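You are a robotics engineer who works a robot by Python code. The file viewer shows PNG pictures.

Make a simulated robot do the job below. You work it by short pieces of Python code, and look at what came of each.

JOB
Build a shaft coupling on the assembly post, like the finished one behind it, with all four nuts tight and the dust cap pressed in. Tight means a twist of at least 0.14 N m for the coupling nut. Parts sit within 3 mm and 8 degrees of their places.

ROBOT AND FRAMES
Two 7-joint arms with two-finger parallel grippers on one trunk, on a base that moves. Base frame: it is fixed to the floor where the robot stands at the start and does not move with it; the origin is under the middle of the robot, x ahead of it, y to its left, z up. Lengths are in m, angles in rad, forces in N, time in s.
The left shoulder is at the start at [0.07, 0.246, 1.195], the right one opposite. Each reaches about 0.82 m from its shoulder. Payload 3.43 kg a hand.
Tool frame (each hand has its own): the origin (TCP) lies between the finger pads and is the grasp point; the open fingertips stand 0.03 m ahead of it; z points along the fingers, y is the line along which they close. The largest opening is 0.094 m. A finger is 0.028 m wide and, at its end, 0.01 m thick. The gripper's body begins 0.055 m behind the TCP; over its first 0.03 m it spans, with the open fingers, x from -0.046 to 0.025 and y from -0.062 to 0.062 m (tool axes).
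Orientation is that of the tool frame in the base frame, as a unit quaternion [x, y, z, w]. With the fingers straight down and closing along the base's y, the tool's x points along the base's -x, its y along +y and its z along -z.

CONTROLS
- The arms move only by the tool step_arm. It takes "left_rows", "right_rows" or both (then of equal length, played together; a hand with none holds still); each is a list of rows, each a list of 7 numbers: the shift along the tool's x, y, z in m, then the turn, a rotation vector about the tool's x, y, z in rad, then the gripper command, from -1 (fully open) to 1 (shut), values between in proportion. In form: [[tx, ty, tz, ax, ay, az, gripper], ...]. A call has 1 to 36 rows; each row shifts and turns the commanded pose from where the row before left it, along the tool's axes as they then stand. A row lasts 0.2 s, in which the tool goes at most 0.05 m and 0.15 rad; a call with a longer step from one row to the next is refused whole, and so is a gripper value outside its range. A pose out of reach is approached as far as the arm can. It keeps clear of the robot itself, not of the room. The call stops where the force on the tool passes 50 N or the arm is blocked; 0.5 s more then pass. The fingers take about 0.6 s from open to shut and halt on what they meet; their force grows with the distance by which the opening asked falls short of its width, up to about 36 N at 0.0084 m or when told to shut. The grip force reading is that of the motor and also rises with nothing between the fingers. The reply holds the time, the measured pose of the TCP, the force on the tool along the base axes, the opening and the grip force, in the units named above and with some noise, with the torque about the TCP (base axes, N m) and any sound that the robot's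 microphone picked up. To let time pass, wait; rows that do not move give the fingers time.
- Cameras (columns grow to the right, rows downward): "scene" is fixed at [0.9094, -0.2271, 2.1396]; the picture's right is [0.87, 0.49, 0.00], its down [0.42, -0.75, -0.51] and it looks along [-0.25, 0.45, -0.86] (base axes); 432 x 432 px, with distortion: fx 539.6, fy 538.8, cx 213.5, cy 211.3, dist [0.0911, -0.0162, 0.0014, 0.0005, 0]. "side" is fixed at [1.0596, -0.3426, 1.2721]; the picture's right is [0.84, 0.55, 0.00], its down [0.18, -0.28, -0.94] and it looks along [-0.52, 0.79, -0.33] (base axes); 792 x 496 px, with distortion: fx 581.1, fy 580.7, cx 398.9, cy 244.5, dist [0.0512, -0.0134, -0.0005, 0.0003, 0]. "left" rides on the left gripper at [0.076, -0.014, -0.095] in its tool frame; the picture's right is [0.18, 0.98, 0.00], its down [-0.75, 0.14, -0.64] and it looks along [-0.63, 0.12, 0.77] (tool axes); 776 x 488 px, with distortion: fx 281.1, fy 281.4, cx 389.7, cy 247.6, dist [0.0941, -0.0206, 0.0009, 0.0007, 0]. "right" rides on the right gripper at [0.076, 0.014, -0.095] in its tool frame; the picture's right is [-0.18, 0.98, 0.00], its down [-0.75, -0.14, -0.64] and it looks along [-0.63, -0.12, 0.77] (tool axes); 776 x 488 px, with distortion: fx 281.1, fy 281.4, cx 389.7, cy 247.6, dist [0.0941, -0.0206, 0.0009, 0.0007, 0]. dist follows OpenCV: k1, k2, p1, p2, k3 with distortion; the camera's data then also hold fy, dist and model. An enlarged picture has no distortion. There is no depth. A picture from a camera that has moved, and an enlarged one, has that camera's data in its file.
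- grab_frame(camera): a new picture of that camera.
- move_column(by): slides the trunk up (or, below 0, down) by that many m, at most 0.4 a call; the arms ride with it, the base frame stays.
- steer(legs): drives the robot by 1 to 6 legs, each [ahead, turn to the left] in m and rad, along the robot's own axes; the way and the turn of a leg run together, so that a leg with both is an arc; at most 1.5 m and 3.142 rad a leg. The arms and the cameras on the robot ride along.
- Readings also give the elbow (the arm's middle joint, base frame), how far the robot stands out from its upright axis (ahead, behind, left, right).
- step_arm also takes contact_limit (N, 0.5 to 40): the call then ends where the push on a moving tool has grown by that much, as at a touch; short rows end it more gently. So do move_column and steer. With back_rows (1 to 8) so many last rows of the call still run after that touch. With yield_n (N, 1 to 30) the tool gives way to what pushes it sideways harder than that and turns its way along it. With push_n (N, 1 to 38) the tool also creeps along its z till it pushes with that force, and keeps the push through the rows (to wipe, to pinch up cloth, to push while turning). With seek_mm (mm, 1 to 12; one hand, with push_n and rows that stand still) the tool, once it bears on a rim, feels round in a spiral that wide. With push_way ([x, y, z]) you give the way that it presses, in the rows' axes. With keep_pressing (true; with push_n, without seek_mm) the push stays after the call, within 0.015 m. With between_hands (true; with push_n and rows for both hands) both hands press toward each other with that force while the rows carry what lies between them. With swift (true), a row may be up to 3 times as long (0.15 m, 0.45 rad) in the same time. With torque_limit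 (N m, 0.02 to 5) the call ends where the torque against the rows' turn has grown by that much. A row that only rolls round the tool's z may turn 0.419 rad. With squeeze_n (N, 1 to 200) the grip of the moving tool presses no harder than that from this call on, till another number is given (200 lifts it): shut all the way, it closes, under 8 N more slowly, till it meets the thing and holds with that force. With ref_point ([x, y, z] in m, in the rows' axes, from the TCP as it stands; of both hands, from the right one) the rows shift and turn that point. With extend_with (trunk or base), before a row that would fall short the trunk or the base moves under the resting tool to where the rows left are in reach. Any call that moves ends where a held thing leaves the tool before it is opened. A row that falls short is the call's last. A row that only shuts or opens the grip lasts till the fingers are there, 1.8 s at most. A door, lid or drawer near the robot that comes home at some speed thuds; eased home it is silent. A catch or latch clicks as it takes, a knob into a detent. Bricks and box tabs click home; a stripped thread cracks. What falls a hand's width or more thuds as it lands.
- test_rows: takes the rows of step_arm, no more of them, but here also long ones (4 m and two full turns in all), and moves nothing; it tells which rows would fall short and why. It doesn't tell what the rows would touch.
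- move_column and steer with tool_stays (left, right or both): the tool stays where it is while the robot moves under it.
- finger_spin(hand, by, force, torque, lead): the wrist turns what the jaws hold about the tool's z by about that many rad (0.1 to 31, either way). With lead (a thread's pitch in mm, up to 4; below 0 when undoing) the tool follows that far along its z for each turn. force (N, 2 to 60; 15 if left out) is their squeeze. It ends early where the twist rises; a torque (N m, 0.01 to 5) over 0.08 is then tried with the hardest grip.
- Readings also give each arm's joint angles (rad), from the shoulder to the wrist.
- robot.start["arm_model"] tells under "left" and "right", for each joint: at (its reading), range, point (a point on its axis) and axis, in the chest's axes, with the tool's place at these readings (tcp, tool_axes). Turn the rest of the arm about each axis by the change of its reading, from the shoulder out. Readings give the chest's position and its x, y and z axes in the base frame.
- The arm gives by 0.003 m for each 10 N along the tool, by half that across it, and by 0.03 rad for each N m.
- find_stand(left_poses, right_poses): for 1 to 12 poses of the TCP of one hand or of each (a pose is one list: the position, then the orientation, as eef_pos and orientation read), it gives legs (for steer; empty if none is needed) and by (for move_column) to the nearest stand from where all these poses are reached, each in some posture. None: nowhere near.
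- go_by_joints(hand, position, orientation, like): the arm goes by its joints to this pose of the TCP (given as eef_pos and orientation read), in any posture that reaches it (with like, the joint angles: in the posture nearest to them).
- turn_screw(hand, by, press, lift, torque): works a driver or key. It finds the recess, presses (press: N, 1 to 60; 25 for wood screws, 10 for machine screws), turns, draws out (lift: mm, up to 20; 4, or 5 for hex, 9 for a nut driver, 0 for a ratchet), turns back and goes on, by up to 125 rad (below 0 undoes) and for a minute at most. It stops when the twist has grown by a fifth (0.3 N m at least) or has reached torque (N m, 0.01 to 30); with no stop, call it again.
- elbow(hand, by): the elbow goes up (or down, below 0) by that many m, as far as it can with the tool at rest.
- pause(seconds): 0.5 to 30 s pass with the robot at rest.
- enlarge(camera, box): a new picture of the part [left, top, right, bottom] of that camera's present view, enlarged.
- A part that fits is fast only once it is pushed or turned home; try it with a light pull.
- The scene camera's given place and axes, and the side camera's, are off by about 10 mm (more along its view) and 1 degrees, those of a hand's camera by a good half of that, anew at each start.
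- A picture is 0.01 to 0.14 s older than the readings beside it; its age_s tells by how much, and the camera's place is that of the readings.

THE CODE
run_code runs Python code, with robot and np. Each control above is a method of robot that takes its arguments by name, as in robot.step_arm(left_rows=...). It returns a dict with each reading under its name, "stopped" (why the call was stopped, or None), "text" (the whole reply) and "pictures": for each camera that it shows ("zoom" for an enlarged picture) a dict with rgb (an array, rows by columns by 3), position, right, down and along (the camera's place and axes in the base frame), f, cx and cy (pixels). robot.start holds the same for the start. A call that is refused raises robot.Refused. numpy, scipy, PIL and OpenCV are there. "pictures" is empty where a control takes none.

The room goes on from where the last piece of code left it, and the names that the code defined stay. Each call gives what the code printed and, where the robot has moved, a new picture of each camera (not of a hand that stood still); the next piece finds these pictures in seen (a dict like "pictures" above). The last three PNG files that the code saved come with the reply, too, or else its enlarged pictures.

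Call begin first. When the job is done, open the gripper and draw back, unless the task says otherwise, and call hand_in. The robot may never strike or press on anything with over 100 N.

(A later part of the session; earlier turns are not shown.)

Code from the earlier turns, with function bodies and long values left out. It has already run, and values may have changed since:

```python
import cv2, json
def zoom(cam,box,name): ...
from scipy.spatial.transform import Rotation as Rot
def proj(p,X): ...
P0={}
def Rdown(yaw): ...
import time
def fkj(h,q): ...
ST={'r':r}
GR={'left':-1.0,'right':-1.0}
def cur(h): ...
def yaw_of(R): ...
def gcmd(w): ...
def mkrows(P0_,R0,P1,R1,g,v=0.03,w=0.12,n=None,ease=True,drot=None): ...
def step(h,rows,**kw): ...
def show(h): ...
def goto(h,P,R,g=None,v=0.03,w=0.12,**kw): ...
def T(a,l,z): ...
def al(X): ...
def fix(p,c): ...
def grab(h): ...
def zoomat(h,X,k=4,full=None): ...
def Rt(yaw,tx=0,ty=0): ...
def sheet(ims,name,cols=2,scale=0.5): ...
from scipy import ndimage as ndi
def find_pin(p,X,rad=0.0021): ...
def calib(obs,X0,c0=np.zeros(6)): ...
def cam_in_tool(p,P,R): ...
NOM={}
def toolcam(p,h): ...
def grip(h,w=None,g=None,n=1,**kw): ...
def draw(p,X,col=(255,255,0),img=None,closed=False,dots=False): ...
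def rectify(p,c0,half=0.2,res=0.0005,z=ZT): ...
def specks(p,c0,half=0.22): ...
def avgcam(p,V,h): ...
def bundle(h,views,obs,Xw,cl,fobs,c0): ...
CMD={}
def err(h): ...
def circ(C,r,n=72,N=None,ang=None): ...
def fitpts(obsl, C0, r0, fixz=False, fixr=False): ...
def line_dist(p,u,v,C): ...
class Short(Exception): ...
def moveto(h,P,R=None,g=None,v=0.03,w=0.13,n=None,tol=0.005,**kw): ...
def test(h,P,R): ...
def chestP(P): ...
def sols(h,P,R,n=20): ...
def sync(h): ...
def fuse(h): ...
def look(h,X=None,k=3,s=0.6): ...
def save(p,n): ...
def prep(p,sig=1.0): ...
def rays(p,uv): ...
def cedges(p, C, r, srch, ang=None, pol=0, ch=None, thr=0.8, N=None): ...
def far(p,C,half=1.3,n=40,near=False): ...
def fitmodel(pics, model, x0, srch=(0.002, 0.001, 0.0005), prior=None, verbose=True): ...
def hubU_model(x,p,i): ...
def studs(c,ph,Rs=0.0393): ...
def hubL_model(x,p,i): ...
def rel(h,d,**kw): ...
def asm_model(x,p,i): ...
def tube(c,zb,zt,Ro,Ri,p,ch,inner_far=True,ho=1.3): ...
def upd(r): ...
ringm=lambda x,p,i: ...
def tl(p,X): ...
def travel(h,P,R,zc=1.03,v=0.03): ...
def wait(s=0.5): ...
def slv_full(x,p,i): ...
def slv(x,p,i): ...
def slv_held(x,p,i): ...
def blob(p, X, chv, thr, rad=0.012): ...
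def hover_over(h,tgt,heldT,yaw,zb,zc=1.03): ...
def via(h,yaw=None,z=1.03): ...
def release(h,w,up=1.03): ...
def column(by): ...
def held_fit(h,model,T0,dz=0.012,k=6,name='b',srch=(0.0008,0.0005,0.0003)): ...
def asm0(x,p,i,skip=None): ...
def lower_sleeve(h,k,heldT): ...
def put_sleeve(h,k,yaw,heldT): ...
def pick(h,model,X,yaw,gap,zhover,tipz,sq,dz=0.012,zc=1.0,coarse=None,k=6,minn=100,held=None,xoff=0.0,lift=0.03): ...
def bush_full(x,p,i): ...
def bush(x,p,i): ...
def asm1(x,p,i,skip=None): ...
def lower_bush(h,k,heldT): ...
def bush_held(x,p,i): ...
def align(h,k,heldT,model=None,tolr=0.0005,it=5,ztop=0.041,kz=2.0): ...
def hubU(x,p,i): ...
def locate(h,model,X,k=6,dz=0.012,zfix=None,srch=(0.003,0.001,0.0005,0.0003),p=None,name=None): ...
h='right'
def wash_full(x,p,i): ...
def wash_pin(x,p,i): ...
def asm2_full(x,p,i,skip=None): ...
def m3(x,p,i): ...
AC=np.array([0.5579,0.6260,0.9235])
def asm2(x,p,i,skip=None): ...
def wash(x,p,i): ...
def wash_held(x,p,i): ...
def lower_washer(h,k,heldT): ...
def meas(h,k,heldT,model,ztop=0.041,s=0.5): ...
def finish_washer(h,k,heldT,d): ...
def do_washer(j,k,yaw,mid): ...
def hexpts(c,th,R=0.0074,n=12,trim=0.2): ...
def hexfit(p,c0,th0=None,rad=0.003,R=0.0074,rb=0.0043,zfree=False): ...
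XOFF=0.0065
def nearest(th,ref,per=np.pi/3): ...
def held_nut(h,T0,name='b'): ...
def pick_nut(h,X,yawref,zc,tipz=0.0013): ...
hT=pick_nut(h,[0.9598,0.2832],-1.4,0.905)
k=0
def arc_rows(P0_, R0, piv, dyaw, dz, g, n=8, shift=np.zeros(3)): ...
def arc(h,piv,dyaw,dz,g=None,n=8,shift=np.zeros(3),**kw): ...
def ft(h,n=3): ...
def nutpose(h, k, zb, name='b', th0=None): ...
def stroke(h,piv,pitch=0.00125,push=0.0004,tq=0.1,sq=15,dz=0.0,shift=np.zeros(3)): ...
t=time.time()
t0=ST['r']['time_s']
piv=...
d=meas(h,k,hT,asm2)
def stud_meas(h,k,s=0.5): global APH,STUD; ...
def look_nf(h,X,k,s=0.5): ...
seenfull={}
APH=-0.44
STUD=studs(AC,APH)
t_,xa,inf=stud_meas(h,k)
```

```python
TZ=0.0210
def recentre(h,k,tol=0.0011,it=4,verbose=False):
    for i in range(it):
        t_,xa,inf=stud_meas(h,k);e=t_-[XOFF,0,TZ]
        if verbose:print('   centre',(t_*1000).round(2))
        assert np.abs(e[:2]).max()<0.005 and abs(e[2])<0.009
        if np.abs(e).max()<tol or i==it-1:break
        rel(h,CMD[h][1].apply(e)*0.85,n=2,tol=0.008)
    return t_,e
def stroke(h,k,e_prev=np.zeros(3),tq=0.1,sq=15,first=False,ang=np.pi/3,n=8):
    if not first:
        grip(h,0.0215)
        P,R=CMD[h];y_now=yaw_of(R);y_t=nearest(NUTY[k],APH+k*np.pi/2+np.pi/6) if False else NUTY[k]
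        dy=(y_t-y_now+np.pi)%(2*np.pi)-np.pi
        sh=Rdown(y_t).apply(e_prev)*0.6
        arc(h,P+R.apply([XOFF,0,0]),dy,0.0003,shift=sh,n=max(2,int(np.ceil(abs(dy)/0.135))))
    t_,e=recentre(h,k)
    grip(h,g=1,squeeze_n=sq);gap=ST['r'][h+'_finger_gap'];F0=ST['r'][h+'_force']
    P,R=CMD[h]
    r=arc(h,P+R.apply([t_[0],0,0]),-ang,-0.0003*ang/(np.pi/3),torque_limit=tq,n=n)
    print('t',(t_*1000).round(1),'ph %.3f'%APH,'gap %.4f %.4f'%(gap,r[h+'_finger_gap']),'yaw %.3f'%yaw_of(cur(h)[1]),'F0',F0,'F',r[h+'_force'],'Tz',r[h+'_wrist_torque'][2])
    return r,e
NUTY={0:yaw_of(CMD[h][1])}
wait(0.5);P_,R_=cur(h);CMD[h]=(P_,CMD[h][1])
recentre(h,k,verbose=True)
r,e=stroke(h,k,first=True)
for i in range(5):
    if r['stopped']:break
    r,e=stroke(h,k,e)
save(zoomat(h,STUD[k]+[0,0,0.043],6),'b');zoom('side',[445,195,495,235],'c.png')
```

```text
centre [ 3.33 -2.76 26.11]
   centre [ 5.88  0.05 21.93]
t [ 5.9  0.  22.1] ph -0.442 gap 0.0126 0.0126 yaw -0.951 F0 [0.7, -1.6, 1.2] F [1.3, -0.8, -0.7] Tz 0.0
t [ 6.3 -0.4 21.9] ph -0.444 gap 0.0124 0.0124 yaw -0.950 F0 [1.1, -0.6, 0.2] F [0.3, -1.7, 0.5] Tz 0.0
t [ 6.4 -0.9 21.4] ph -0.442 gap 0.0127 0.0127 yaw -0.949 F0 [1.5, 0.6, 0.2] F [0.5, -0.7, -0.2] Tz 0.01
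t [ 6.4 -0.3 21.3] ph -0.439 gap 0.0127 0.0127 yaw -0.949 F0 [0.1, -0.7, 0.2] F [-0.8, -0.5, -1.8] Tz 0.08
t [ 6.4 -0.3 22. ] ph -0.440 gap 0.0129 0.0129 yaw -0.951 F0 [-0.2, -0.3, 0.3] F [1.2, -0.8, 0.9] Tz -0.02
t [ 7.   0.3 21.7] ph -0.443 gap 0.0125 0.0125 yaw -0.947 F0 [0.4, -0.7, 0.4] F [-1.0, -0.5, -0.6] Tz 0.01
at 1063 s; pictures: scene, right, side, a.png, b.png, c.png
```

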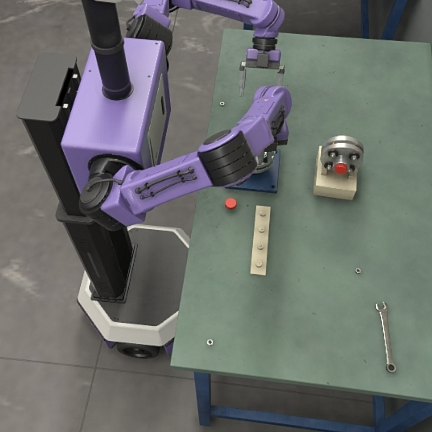

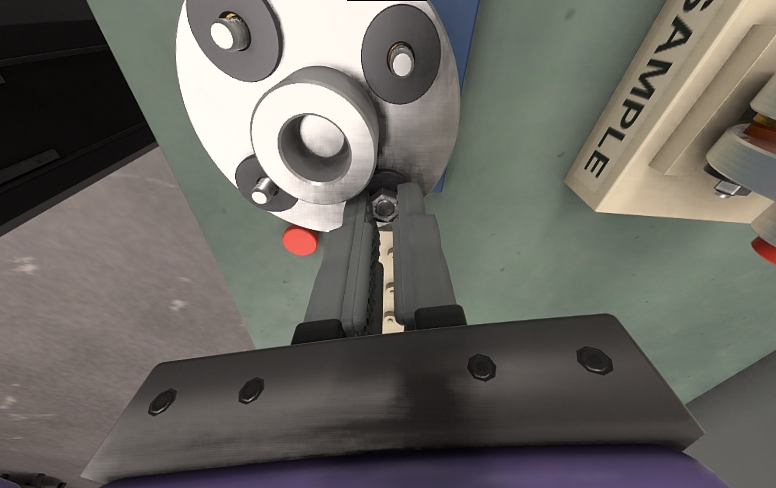

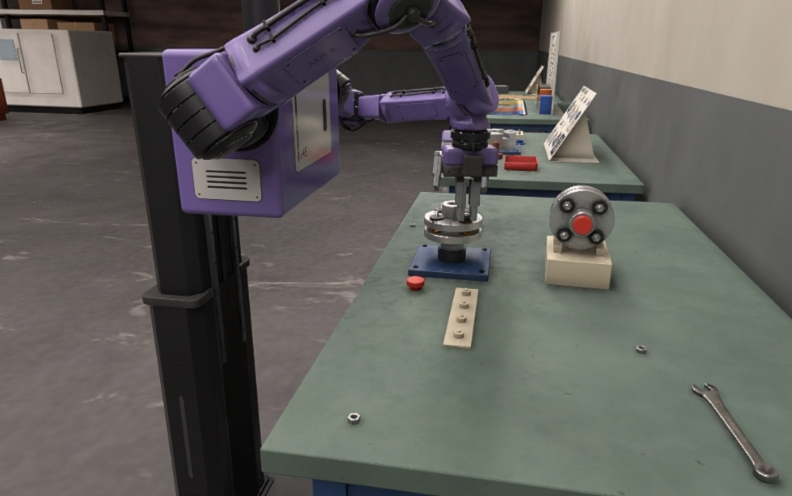

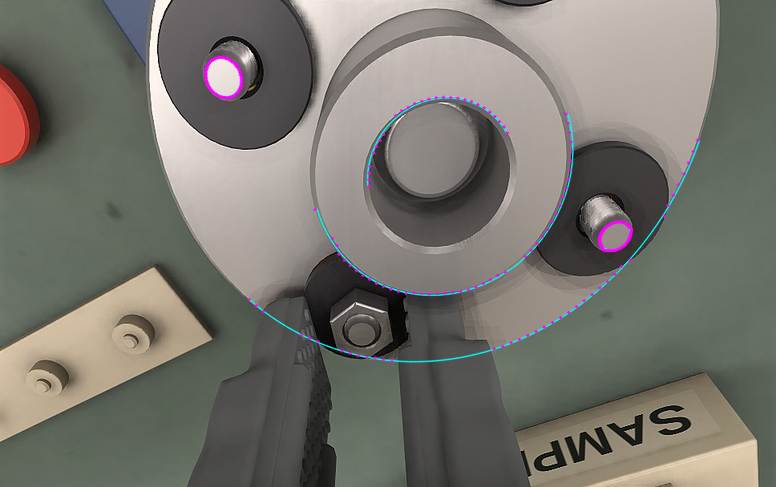

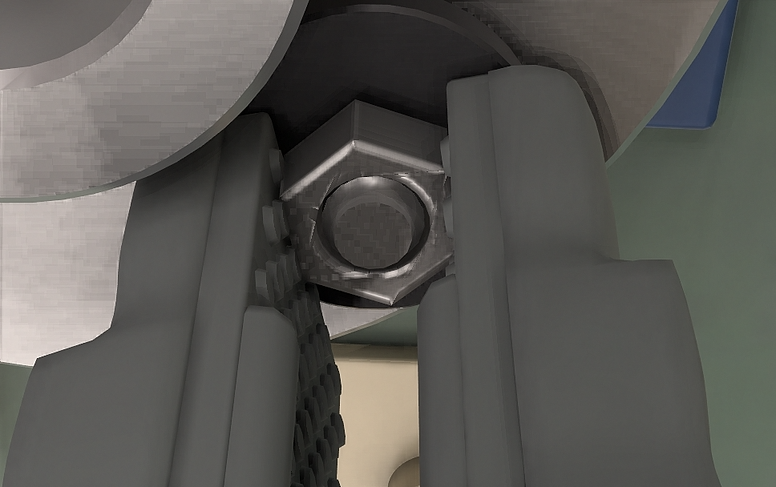

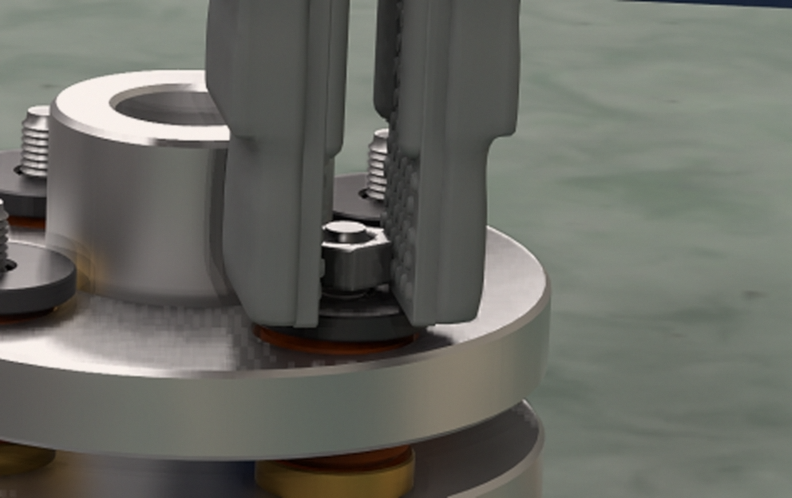

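```python
for i in range(18):
    r,e=stroke(h,k,e)
    if r['stopped']:break
print(i+1,ft(h,4));show(h)
save(zoomat(h,STUD[k]+[0,0,0.040],6),'b');zoom('side',[445,195,495,235],'c.png')
```

```text
t [ 6.  -0.6 21.2] ph -0.449 gap 0.0125 0.0125 yaw -0.947 F0 [-0.4, -0.2, 1.5] F [0.1, -1.3, 0.0] Tz -0.01
t [ 6.9 -0.5 21.7] ph -0.454 gap 0.0124 0.0124 yaw -0.947 F0 [-0.2, -0.9, 0.7] F [-0.9, 0.2, -2.6] Tz -0.02
t [ 6.2  0.6 21.4] ph -0.455 gap 0.0125 0.0124 yaw -0.949 F0 [0.3, -0.3, 0.4] F [-0.4, 0.1, -1.9] Tz 0.0
t [ 7.  -0.4 21.4] ph -0.463 gap 0.0126 0.0126 yaw -0.947 F0 [1.2, 0.8, 0.4] F [0.7, -0.9, 0.4] Tz 0.02
t [ 7.   0.8 21.1] ph -0.468 gap 0.0128 0.0128 yaw -0.951 F0 [1.9, 3.6, 0.5] F [2.6, 1.6, 0.0] Tz 0.0
t [ 6.3  0.4 21. ] ph -0.474 gap 0.0126 0.0126 yaw -0.945 F0 [0.6, -0.2, 0.2] F [2.3, 0.3, 1.3] Tz 0.04
t [ 6.2  0.3 21.1] ph -0.458 gap 0.0125 0.0125 yaw -0.947 F0 [0.0, -1.1, 0.6] F [2.1, -0.3, 0.3] Tz 0.02
t [ 6.   0.5 21.2] ph -0.354 gap 0.0130 0.0129 yaw -0.944 F0 [0.5, 1.3, 0.0] F [0.8, -0.3, 0.1] Tz -0.04
t [ 6.2 -0.3 21.2] ph -0.353 gap 0.0123 0.0123 yaw -0.945 F0 [-0.6, -0.8, 0.4] F [1.0, 0.1, 0.7] Tz 0.06
t [ 6.4 -0.7 21.1] ph -0.357 gap 0.0125 0.0125 yaw -0.947 F0 [0.6, -0.2, 1.2] F [1.8, -1.0, 1.7] Tz -0.01
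t [ 7.2 -0.1 21.1] ph -0.358 gap 0.0127 0.0127 yaw -0.947 F0 [2.8, 0.6, 2.4] F [-0.1, -1.2, 0.4] Tz 0.01
STOP: stopped in row 5 (right hand): the torque grew by the amount asked; the commanded pose is now the measured one
t [ 6.6 -0.4 21. ] ph -0.366 gap 0.0127 0.0127 yaw -0.413 F0 [1.4, -0.3, 0.5] F [0.7, -0.1, 0.2] Tz -0.06
12 (array([-0.04  , -0.4725,  0.02  ]), array([-0.035 ,  0.    ,  0.0025]))
right [0.5993 0.6092 0.9865] yaw -0.411 tilt [-0.005 -0.003] F [0.07, -0.5, -0.1] T [-0.02, -0.03, 0.02] gap 0.0127 gf 12.3 q [2.145, 0.007, 1.061, 1.696, 1.81, 1.272, -1.304]
at 1159 s; pictures: scene, right, side, a.png, b.png, c.png
```

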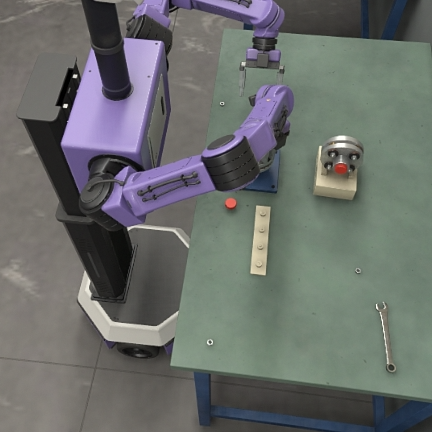

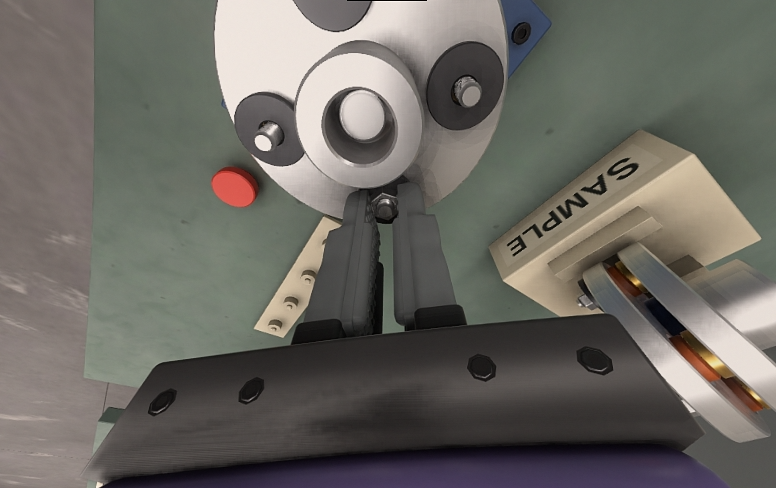

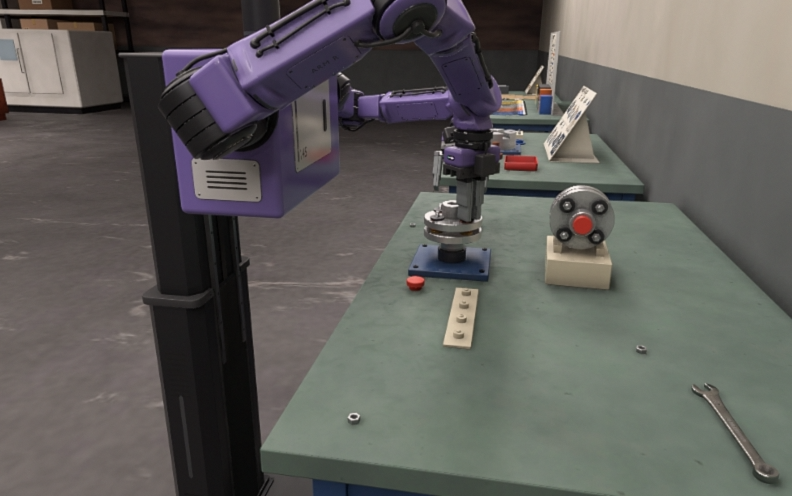

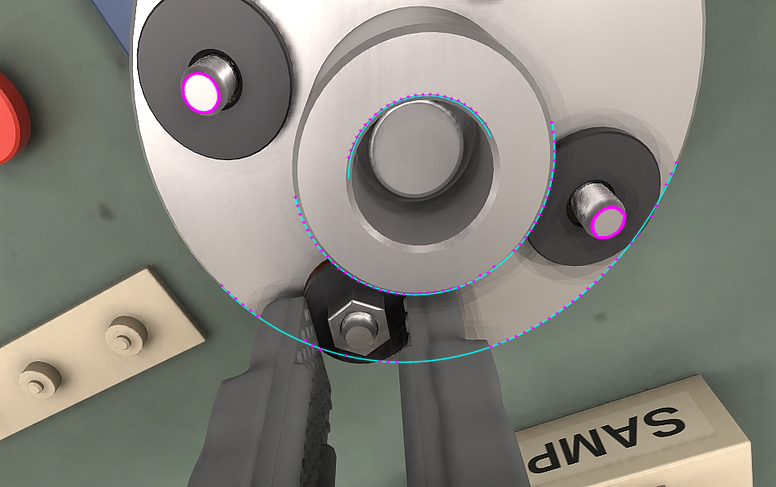

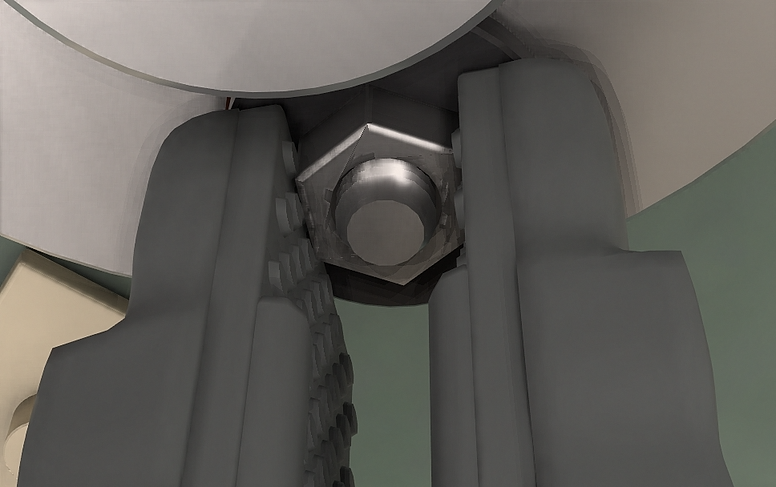

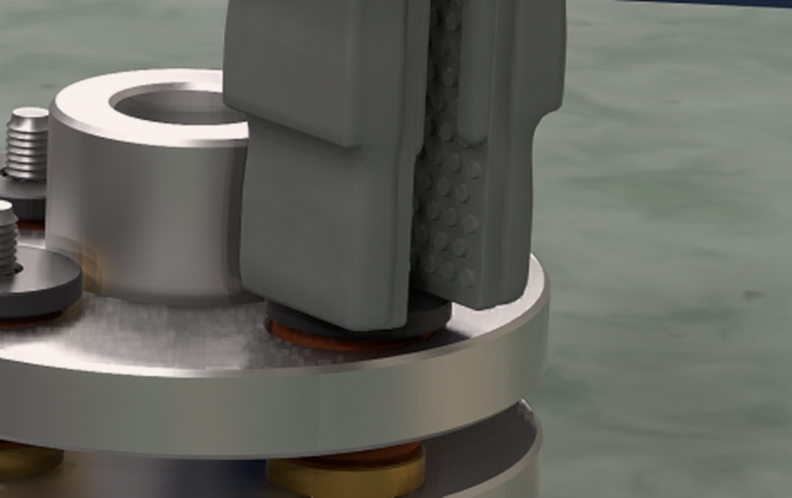

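```python
def twist(h,tx,n=4):
    F,Tq=ft(h,n);rr=cur(h)[1].apply([tx,0,0]);return Tq[2]-(rr[0]*F[1]-rr[1]*F[0]),F
def creep(h,k,tx,target,step_=0.05,nmax=12,ymin=None):
    out=[]
    for i in range(nmax):
        P,R=CMD[h]
        if ymin is not None and (yaw_of(R)-step_-ymin+np.pi)%(2*np.pi)-np.pi<0:break
        rows,P1,R1=arc_rows(P,R,P+R.apply([tx,0,0]),-step_,-step_*0.0002,1.0,2)
        r=step(h,rows);assert not r['stopped'];CMD[h]=(P1,R1)
        tq,F=twist(h,tx,3);out.append(tq)
        print('  cmd yaw %.3f yaw %.3f twist %.3f'%(yaw_of(R1),yaw_of(cur(h)[1]),tq),F.round(1),'gap',ST['r'][h+'_finger_gap'])
        if tq>target:break
    return out
grip(h,g=1,squeeze_n=200);print(twist(h,0.0066))
o=creep(h,k,0.0066,0.15,step_=0.07,nmax=8,ymin=-0.96)
save(zoomat(h,STUD[k]+[0,0,0.040],6),'b');zoom('side',[445,195,495,235],'c.png')
```

```text
(np.float64(0.021448777767829903), array([ 0.0025, -0.5875,  0.555 ]))
  cmd yaw -0.483 yaw -0.474 twist 0.018 [-0.1 -0.9  0.4] gap 0.012
  cmd yaw -0.553 yaw -0.545 twist 0.007 [-0.4 -1.4 -0. ] gap 0.012
  cmd yaw -0.623 yaw -0.616 twist 0.023 [-0.1 -0.6  0.1] gap 0.012
  cmd yaw -0.693 yaw -0.688 twist 0.031 [-0.3 -0.8  0.1] gap 0.012
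  cmd yaw -0.763 yaw -0.756 twist 0.050 [-0.4 -0.9  0.2] gap 0.012
  cmd yaw -0.833 yaw -0.827 twist 0.052 [-0.6 -1.2  0.5] gap 0.012
  cmd yaw -0.903 yaw -0.892 twist 0.055 [-0.8 -1.8  0.1] gap 0.012
at 1178 s; pictures: scene, right, side, b.png, c.png
```

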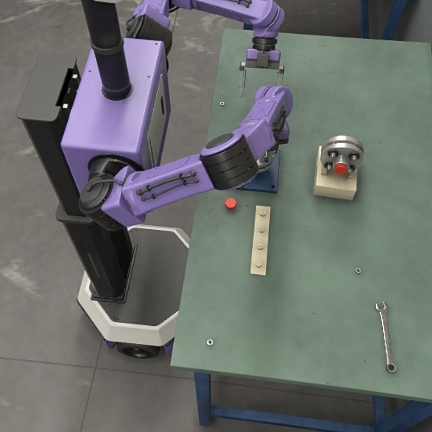

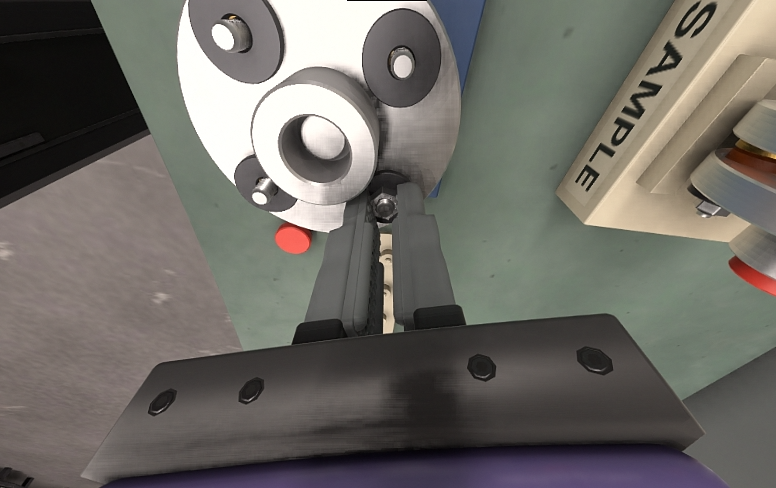

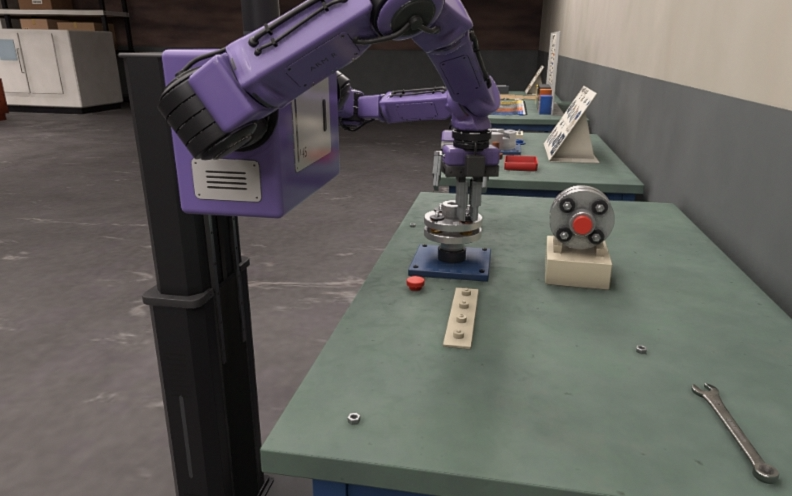

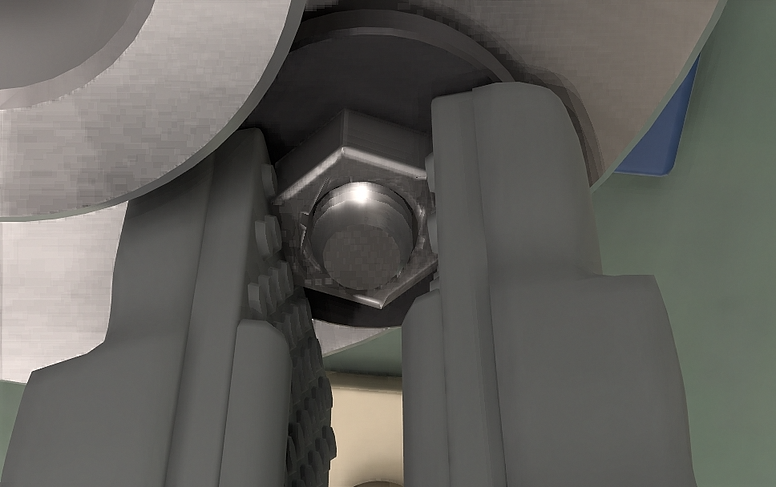

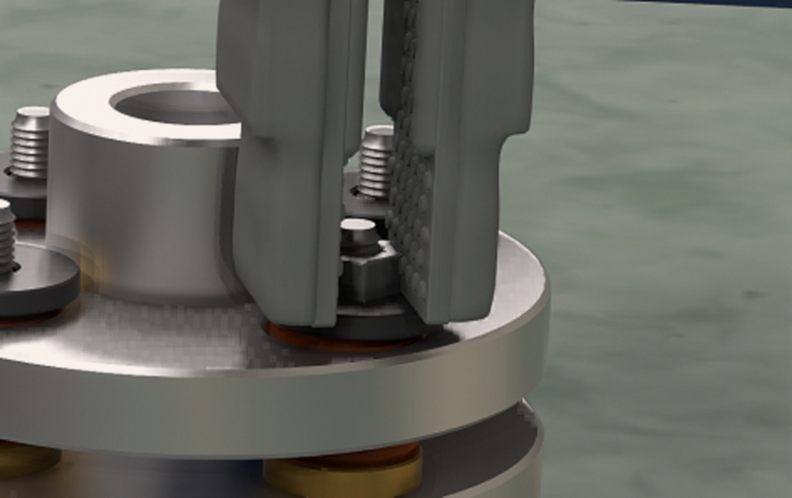

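```python
def regrip(h,k,sq=200):
    y=yaw_of(cur(h)[1]);grip(h,0.0215);P,R=CMD[h]
    dy=(y+np.pi/3-yaw_of(R)+np.pi)%(2*np.pi)-np.pi
    arc(h,P+R.apply([XOFF,0,0]),dy,0.0002)
    t_,e=recentre(h,k,tol=0.0009)
    grip(h,g=1,squeeze_n=sq);print('regrip t',(t_*1000).round(1),'ph %.3f'%APH,'gap',ST['r'][h+'_finger_gap'],twist(h,t_[0],3));return t_
t_=regrip(h,k)
o=creep(h,k,t_[0],0.2,step_=0.06,nmax=17,ymin=-0.92)
save(zoomat(h,STUD[k]+[0,0,0.040],6),'b');zoom('side',[445,195,495,235],'c.png')
```

```text
regrip t [ 6.5 -0.2 21. ] ph -0.395 gap 0.0121 (np.float64(0.008372191713833223), array([-0.11, -0.27,  0.47]))
  cmd yaw 0.096 yaw 0.100 twist 0.046 [-1.7 -1.3 -0.1] gap 0.0121
  cmd yaw 0.036 yaw 0.042 twist 0.066 [-2.1 -2.2  0.1] gap 0.0121
  cmd yaw -0.024 yaw -0.024 twist 0.063 [-1.9 -2.   0. ] gap 0.0121
  cmd yaw -0.084 yaw -0.076 twist 0.030 [-1.8 -2.4  0.2] gap 0.0121
  cmd yaw -0.144 yaw -0.138 twist 0.037 [-0.3 -2.   0.2] gap 0.0121
  cmd yaw -0.204 yaw -0.200 twist 0.050 [-0.1 -1.6  0. ] gap 0.0121
  cmd yaw -0.264 yaw -0.259 twist 0.055 [-0.4 -2.2  0.2] gap 0.0121
  cmd yaw -0.324 yaw -0.321 twist 0.041 [-1.6 -2.5  0.2] gap 0.0122
  cmd yaw -0.384 yaw -0.374 twist 0.025 [-0.3 -1.8  0.2] gap 0.0121
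  cmd yaw -0.444 yaw -0.433 twist 0.062 [-1.7 -2.8 -0.3] gap 0.0121
  cmd yaw -0.504 yaw -0.497 twist 0.078 [-0.9 -3.9  0.2] gap 0.0122
  cmd yaw -0.564 yaw -0.557 twist 0.080 [ 0.6 -3.4  0.2] gap 0.0122
  cmd yaw -0.624 yaw -0.616 twist 0.069 [-1.8 -2.   0.3] gap 0.0122
  cmd yaw -0.684 yaw -0.677 twist 0.098 [-1.3 -4.   0.5] gap 0.0122
  cmd yaw -0.744 yaw -0.735 twist 0.096 [-2.  -3.8  0.4] gap 0.0122
  cmd yaw -0.804 yaw -0.797 twist 0.084 [-1.8 -3.9  0.5] gap 0.0122
  cmd yaw -0.864 yaw -0.858 twist 0.119 [-1.8 -3.7  0.2] gap 0.0122
at 1225 s; pictures: scene, side, a.png, b.png, c.png
```

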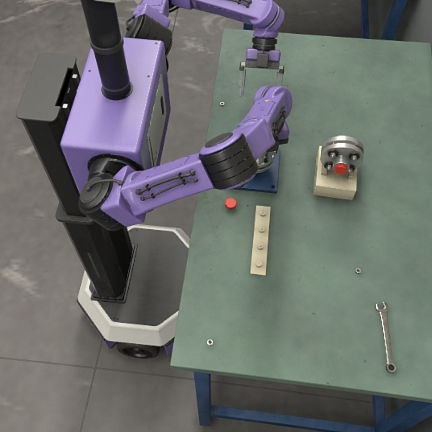

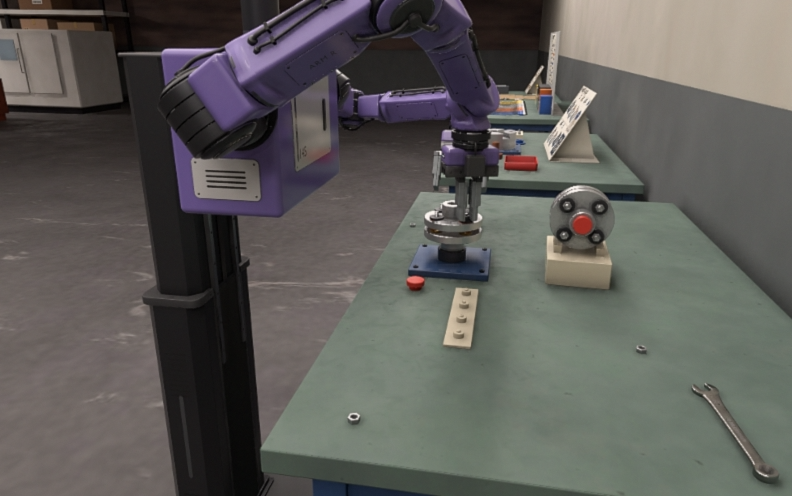

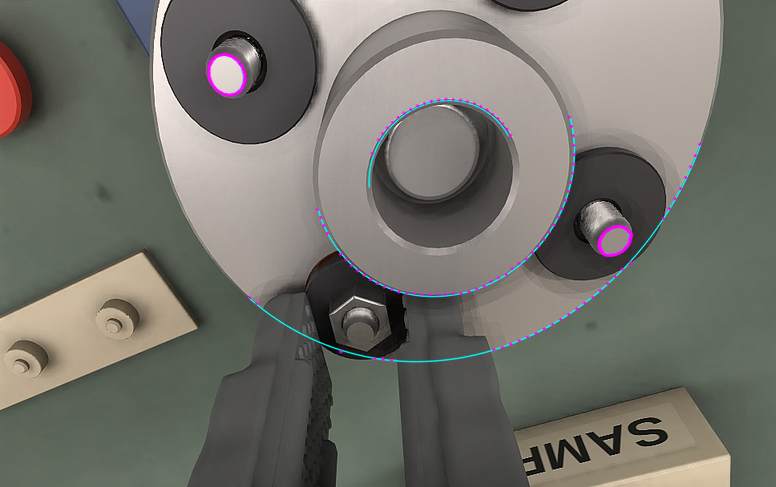

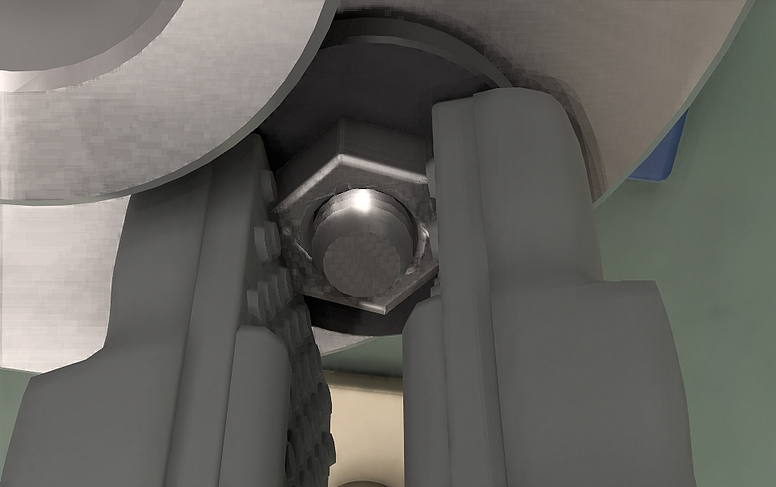

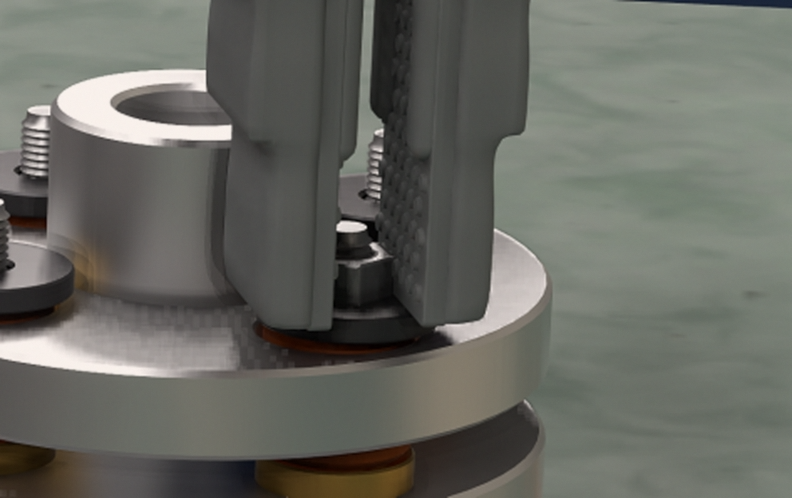

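```python
def tighten(h,k,target=0.2,maxg=3):
    for g_ in range(maxg):
        t_=regrip(h,k)
        ymin=APH+k*np.pi/2-0.56
        o=creep(h,k,t_[0],target,step_=0.1,nmax=11,ymin=ymin)
        if o and o[-1]>target:
            tq,F=twist(h,t_[0],8);print('  held twist %.3f'%tq,F.round(1));return True
    return False
print(tighten(h,k,0.2,2))
save(zoomat(h,STUD[k]+[0,0,0.040],6),'b');zoom('side',[445,195,495,235],'c.png')
```

```text
regrip t [ 6.6 -0.2 20.9] ph -0.436 gap 0.0123 (np.float64(0.1019528956258393), array([-0.1533, -1.2767,  0.6733]))
  cmd yaw 0.089 yaw 0.096 twist 0.112 [-1.5 -2.3  0.2] gap 0.0125
  cmd yaw -0.011 yaw -0.000 twist 0.113 [-2.1 -2.5  0.1] gap 0.0124
  cmd yaw -0.111 yaw -0.106 twist 0.131 [-2.  -2.7  0.3] gap 0.0123
  cmd yaw -0.211 yaw -0.200 twist 0.141 [-0.9 -3.3  0.9] gap 0.0121
  cmd yaw -0.311 yaw -0.297 twist 0.090 [-0.4 -2.   0. ] gap 0.0121
  cmd yaw -0.411 yaw -0.403 twist 0.178 [-0.9 -4.3  0.3] gap 0.0123
  cmd yaw -0.511 yaw -0.503 twist 0.129 [-0.8 -3.9  0.8] gap 0.0124
  cmd yaw -0.611 yaw -0.603 twist 0.116 [-0.6 -4.1  0.9] gap 0.013
  cmd yaw -0.711 yaw -0.698 twist 0.129 [-2.4 -2.2  0.7] gap 0.0132
  cmd yaw -0.811 yaw -0.797 twist 0.104 [-1.1 -3.9  0.8] gap 0.0138
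  cmd yaw -0.911 yaw -0.902 twist 0.101 [-2.2 -1.9  0.3] gap 0.0139
regrip t [ 7.  -0.1 20.9] ph -0.460 gap 0.0137 (np.float64(0.03513305630827754), array([ 0.2833, -0.1767,  0.85  ]))
  cmd yaw 0.045 yaw 0.058 twist 0.018 [-0.2 -1.2  0.4] gap 0.0137
  cmd yaw -0.055 yaw -0.048 twist -0.001 [2.  0.7 0.4] gap 0.0137
  cmd yaw -0.155 yaw -0.150 twist -0.052 [-1.6  1.9  0.3] gap 0.0133
  cmd yaw -0.255 yaw -0.249 twist -0.065 [0.6 2.1 0.6] gap 0.0131
  cmd yaw -0.355 yaw -0.348 twist -0.091 [0.1 2.4 0.4] gap 0.0121
  cmd yaw -0.455 yaw -0.446 twist 0.130 [0.4 2.  0.5] gap 0.012
  cmd yaw -0.555 yaw -0.540 twist 0.153 [-1.4  0.9  0. ] gap 0.0123
  cmd yaw -0.655 yaw -0.641 twist 0.125 [0.8 1.5 0.8] gap 0.0125
  cmd yaw -0.755 yaw -0.741 twist 0.119 [-1.7  0.8  0.1] gap 0.0129
  cmd yaw -0.855 yaw -0.843 twist 0.136 [1.1 0.7 0.6] gap 0.0132
  cmd yaw -0.955 yaw -0.942 twist 0.112 [1.6 0.6 0.7] gap 0.0136
False
at 1292 s; pictures: scene, right, side, a.png, b.png, c.png
```

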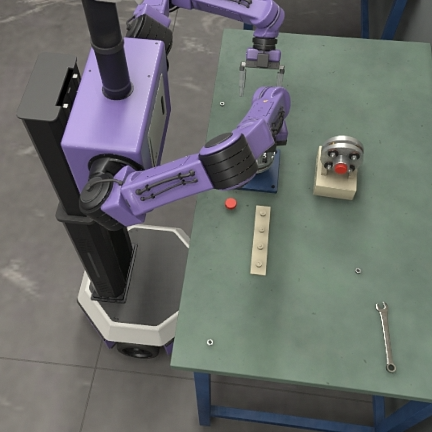

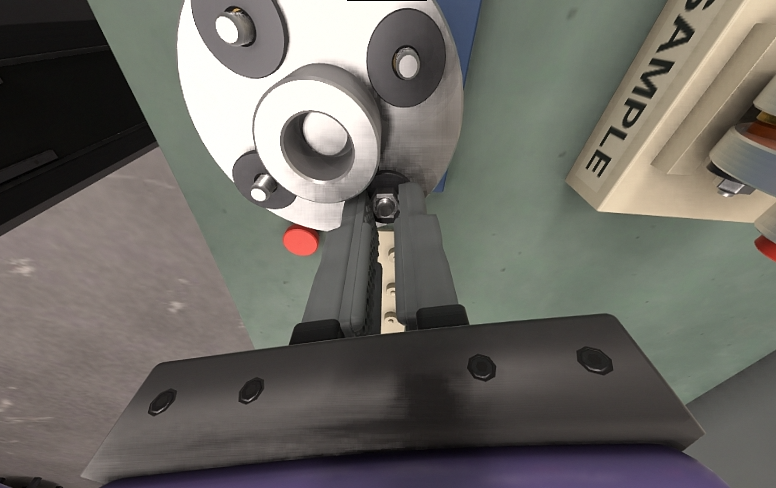

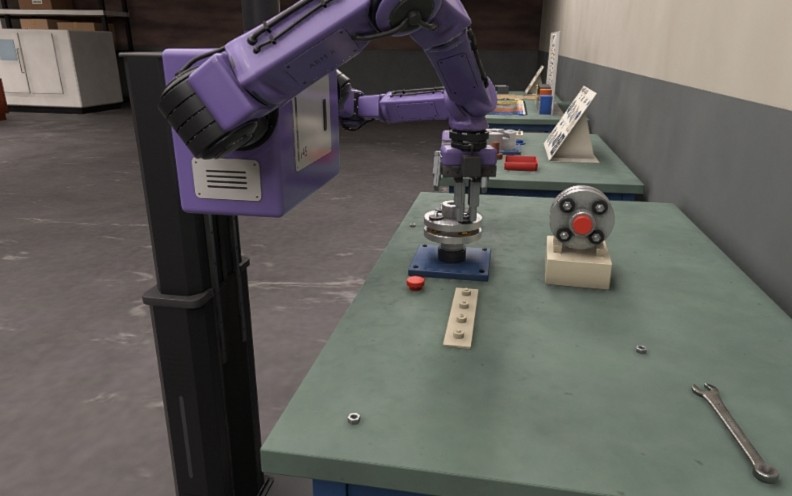

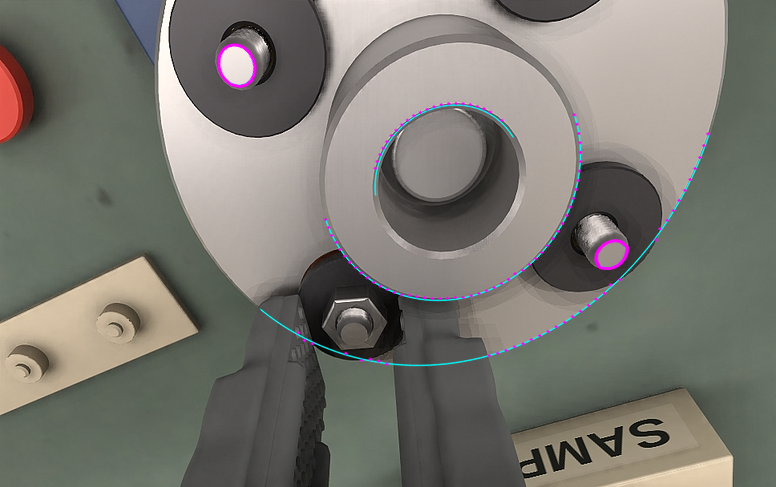

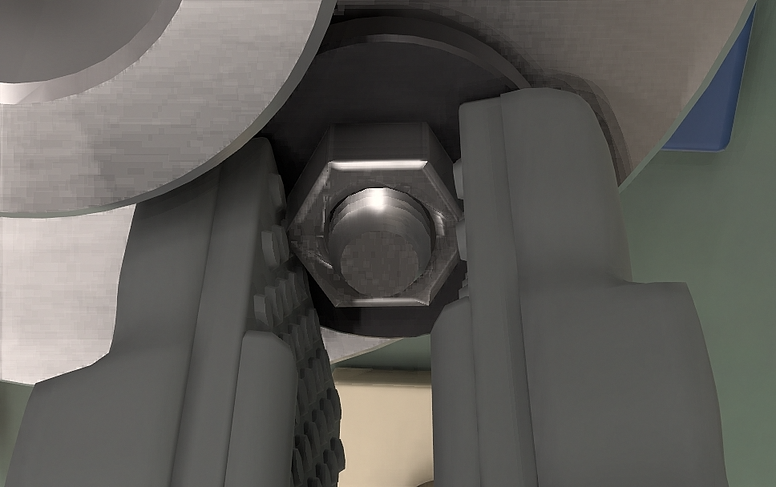

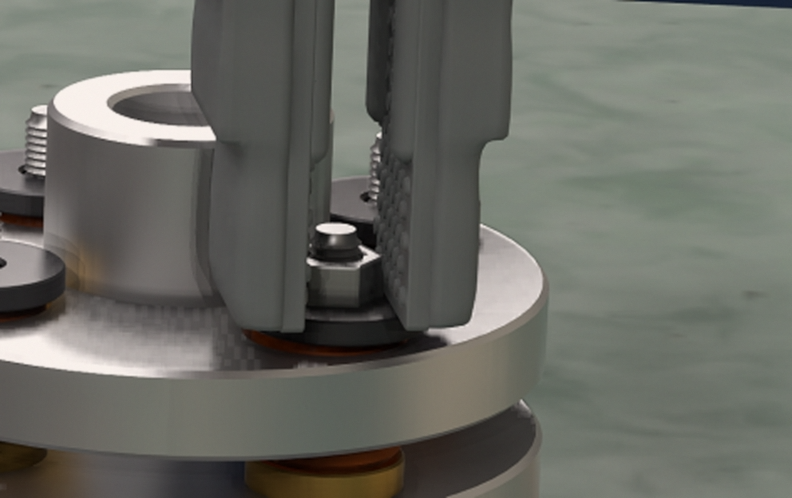

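```python
def nut_angle(h,k,name='b',dz=-0.0041):
    p=look_nf(h,STUD[k]+[0,0,0.039],6)
    t_,xa,inf=stud_meas(h,k);top=p['tcp']+p['Rtool'].apply(t_)
    x,inf=fitmodel([p],lambda x,p,i:[dict(C=np.r_[x,top[2]],r=0.0029)],top[:2],srch=(0.0008,0.0004),verbose=False);top[:2]=x
    from scipy.optimize import minimize
    L=prep(p)[...,0];g=np.sqrt(np.hypot(cv2.Sobel(L,cv2.CV_32F,1,0),cv2.Sobel(L,cv2.CV_32F,0,1))/8);G=cv2.GaussianBlur(g,(0,0),2)
    def score(z,th,dx=0,dy=0):
        uv=proj(p,hexpts(top+[dx,dy,z],th,0.0073)[0]);return ndi.map_coordinates(G,uv[:,::-1].T,order=1,mode='nearest').mean()
    b=max((score(z,th),z,th) for z in np.arange(dz-0.0015,dz+0.0016,0.0002) for th in np.linspace(0,np.pi/3,40,endpoint=False))
    img=draw(p,hexpts(top+[0,0,b[1]],b[2],0.0073)[1],(0,255,255));draw(p,circ(top,0.0029),(0,255,255),img,True);save(img,name)
    print('  nut top dz %.2f mm, angle %.3f, to hub %.3f, ph %.3f score %.2f'%(b[1]*1000,b[2],(b[2]-xa[3])%(np.pi/3),xa[3],b[0]))
    return b[2],b[1],xa[3]
def goyaw(h,k,y):
    grip(h,0.0215);P,R=CMD[h];dy=(y-yaw_of(R)+np.pi)%(2*np.pi)-np.pi
    arc(h,P+R.apply([XOFF,0,0]),dy,0.0,n=max(2,int(np.ceil(abs(dy)/0.135))))
    return recentre(h,k,tol=0.0009)[0]
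t_=goyaw(h,k,-0.42)
for lim in [0.2,0.26,0.32]:
    th,dz_,ph=nut_angle(h,k);t_=goyaw(h,k,nearest(th,APH+0.2))
    grip(h,g=1,squeeze_n=200);wait(0.5);P,R=CMD[h]
    r=arc(h,P+R.apply([t_[0],0,0]),-0.4,0,n=5,torque_limit=lim)
    print('limit',lim,'start %.3f end %.3f'%(yaw_of(R),yaw_of(cur(h)[1])),r[h+'_wrist_torque'],r[h+'_force'],r[h+'_finger_gap'])
    t_=goyaw(h,k,-0.42)
    if not r['stopped']:break
nut_angle(h,k)
```

```text
nut top dz -3.60 mm, angle 0.471, to hub 0.954, ph -0.483 score 1.90
STOP: stopped in row 3 (right hand): the torque grew by the amount asked; the commanded pose is now the measured one
limit 0.2 start -0.576 end -0.611 [-0.02, 0.02, 0.04] [0.2, 0.3, 1.2] 0.0124
  nut top dz -3.60 mm, angle 0.445, to hub 0.933, ph -0.488 score 1.94
STOP: stopped in row 3 (right hand): the torque grew by the amount asked; the commanded pose is now the measured one
limit 0.26 start -0.602 end -0.635 [-0.02, -0.05, 0.06] [0.1, 1.0, 0.2] 0.0122
  nut top dz -3.60 mm, angle 0.445, to hub 0.935, ph -0.490 score 1.92
STOP: stopped in row 3 (right hand): the torque grew by the amount asked; the commanded pose is now the measured one
limit 0.32 start -0.602 end -0.671 [-0.04, -0.01, 0.1] [0.0, 0.2, -0.3] 0.0124
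  nut top dz -3.60 mm, angle 0.419, to hub 0.910, ph -0.491 score 1.93
at 1318 s; pictures: scene, right, side, a.png, b.png
```

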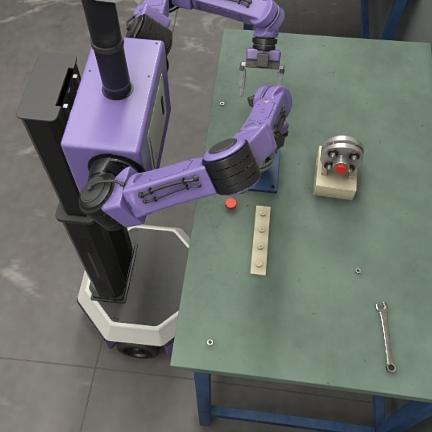

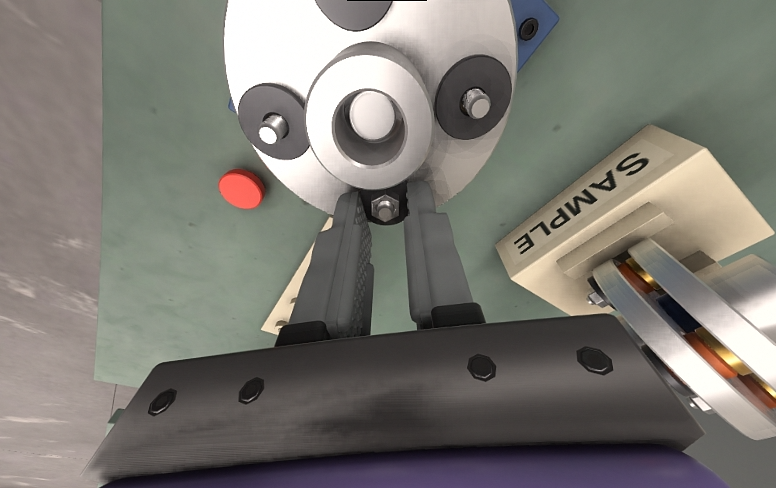

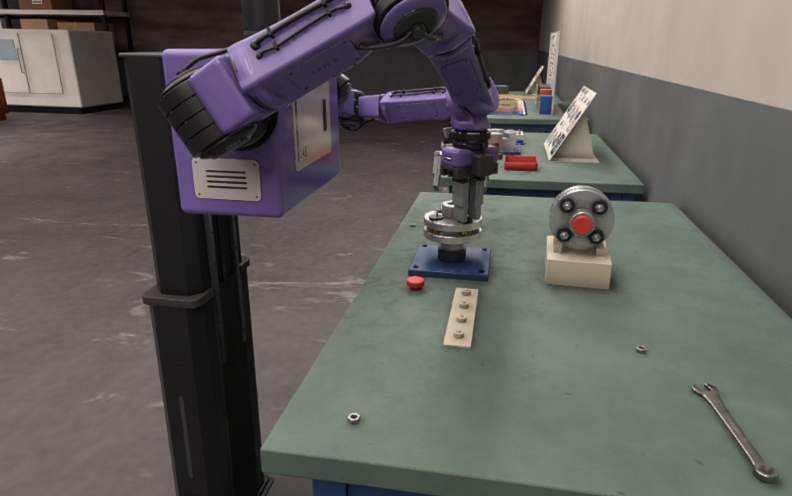

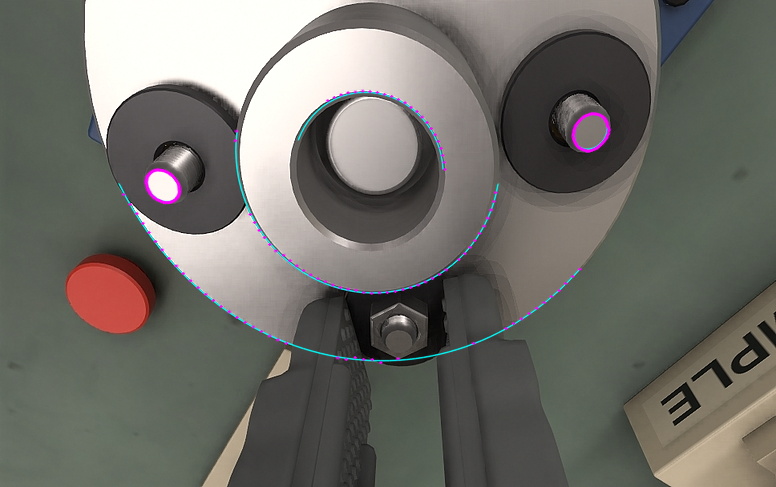

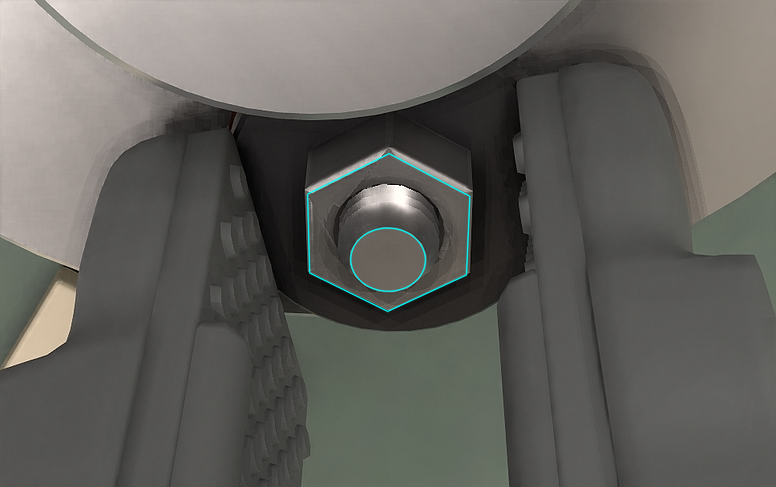

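```python
moveto(h,np.r_[CMD[h][0][:2],1.04],v=0.01,tol=0.008);wait(0.5);sync(h)
zoom('side',[410,185,500,255],'c.png')
via(h,-0.9,1.04)
hT=pick_nut(h,P0['nutC'],-0.9,0.98)
```

```text
nut [0.9433 0.4713 0.8564] 0.7069997225151632 2.437464952468872
  nut [0.9436 0.4709 0.8564] 0.0011313903078831178 2.416656017303467 [ 6.4459  0.465  32.1136]
STOP: stopped in row 12 (right hand): the force on the tool changed by as much as was asked; the commanded pose now lies on the row's line, as far along as the tool got
  touch [0.9443 0.4644 0.8798]
  nut [0.9431 0.4718 0.8564] 0.01124264788928353 2.3668832778930664 [ 6.6504 -0.5633 25.9039]
right [0.9449 0.4659 0.8823] yaw -1.387 tilt [0.003 0.   ] F [0.46, -0.56, 2.53] T [0.01, 0.03, 0.01] gap 0.0124 gf 12.4 q [1.679, 0.206, 0.792, 0.745, 1.845, 1.389, -1.395]
right [0.9438 0.4657 0.9124] yaw -1.387 tilt [0.003 0.   ] F [-0.1, -0.3, 0.5] T [-0.01, -0.02, 0.02] gap 0.0124 gf 13.1 q [1.747, 0.227, 0.794, 0.801, 1.836, 1.428, -1.391]
  held nut [ 6.49  0.07 32.3 ] 66 inl 0.54
at 1344 s; pictures: scene, right, side, c.png, a.png, b.png
```

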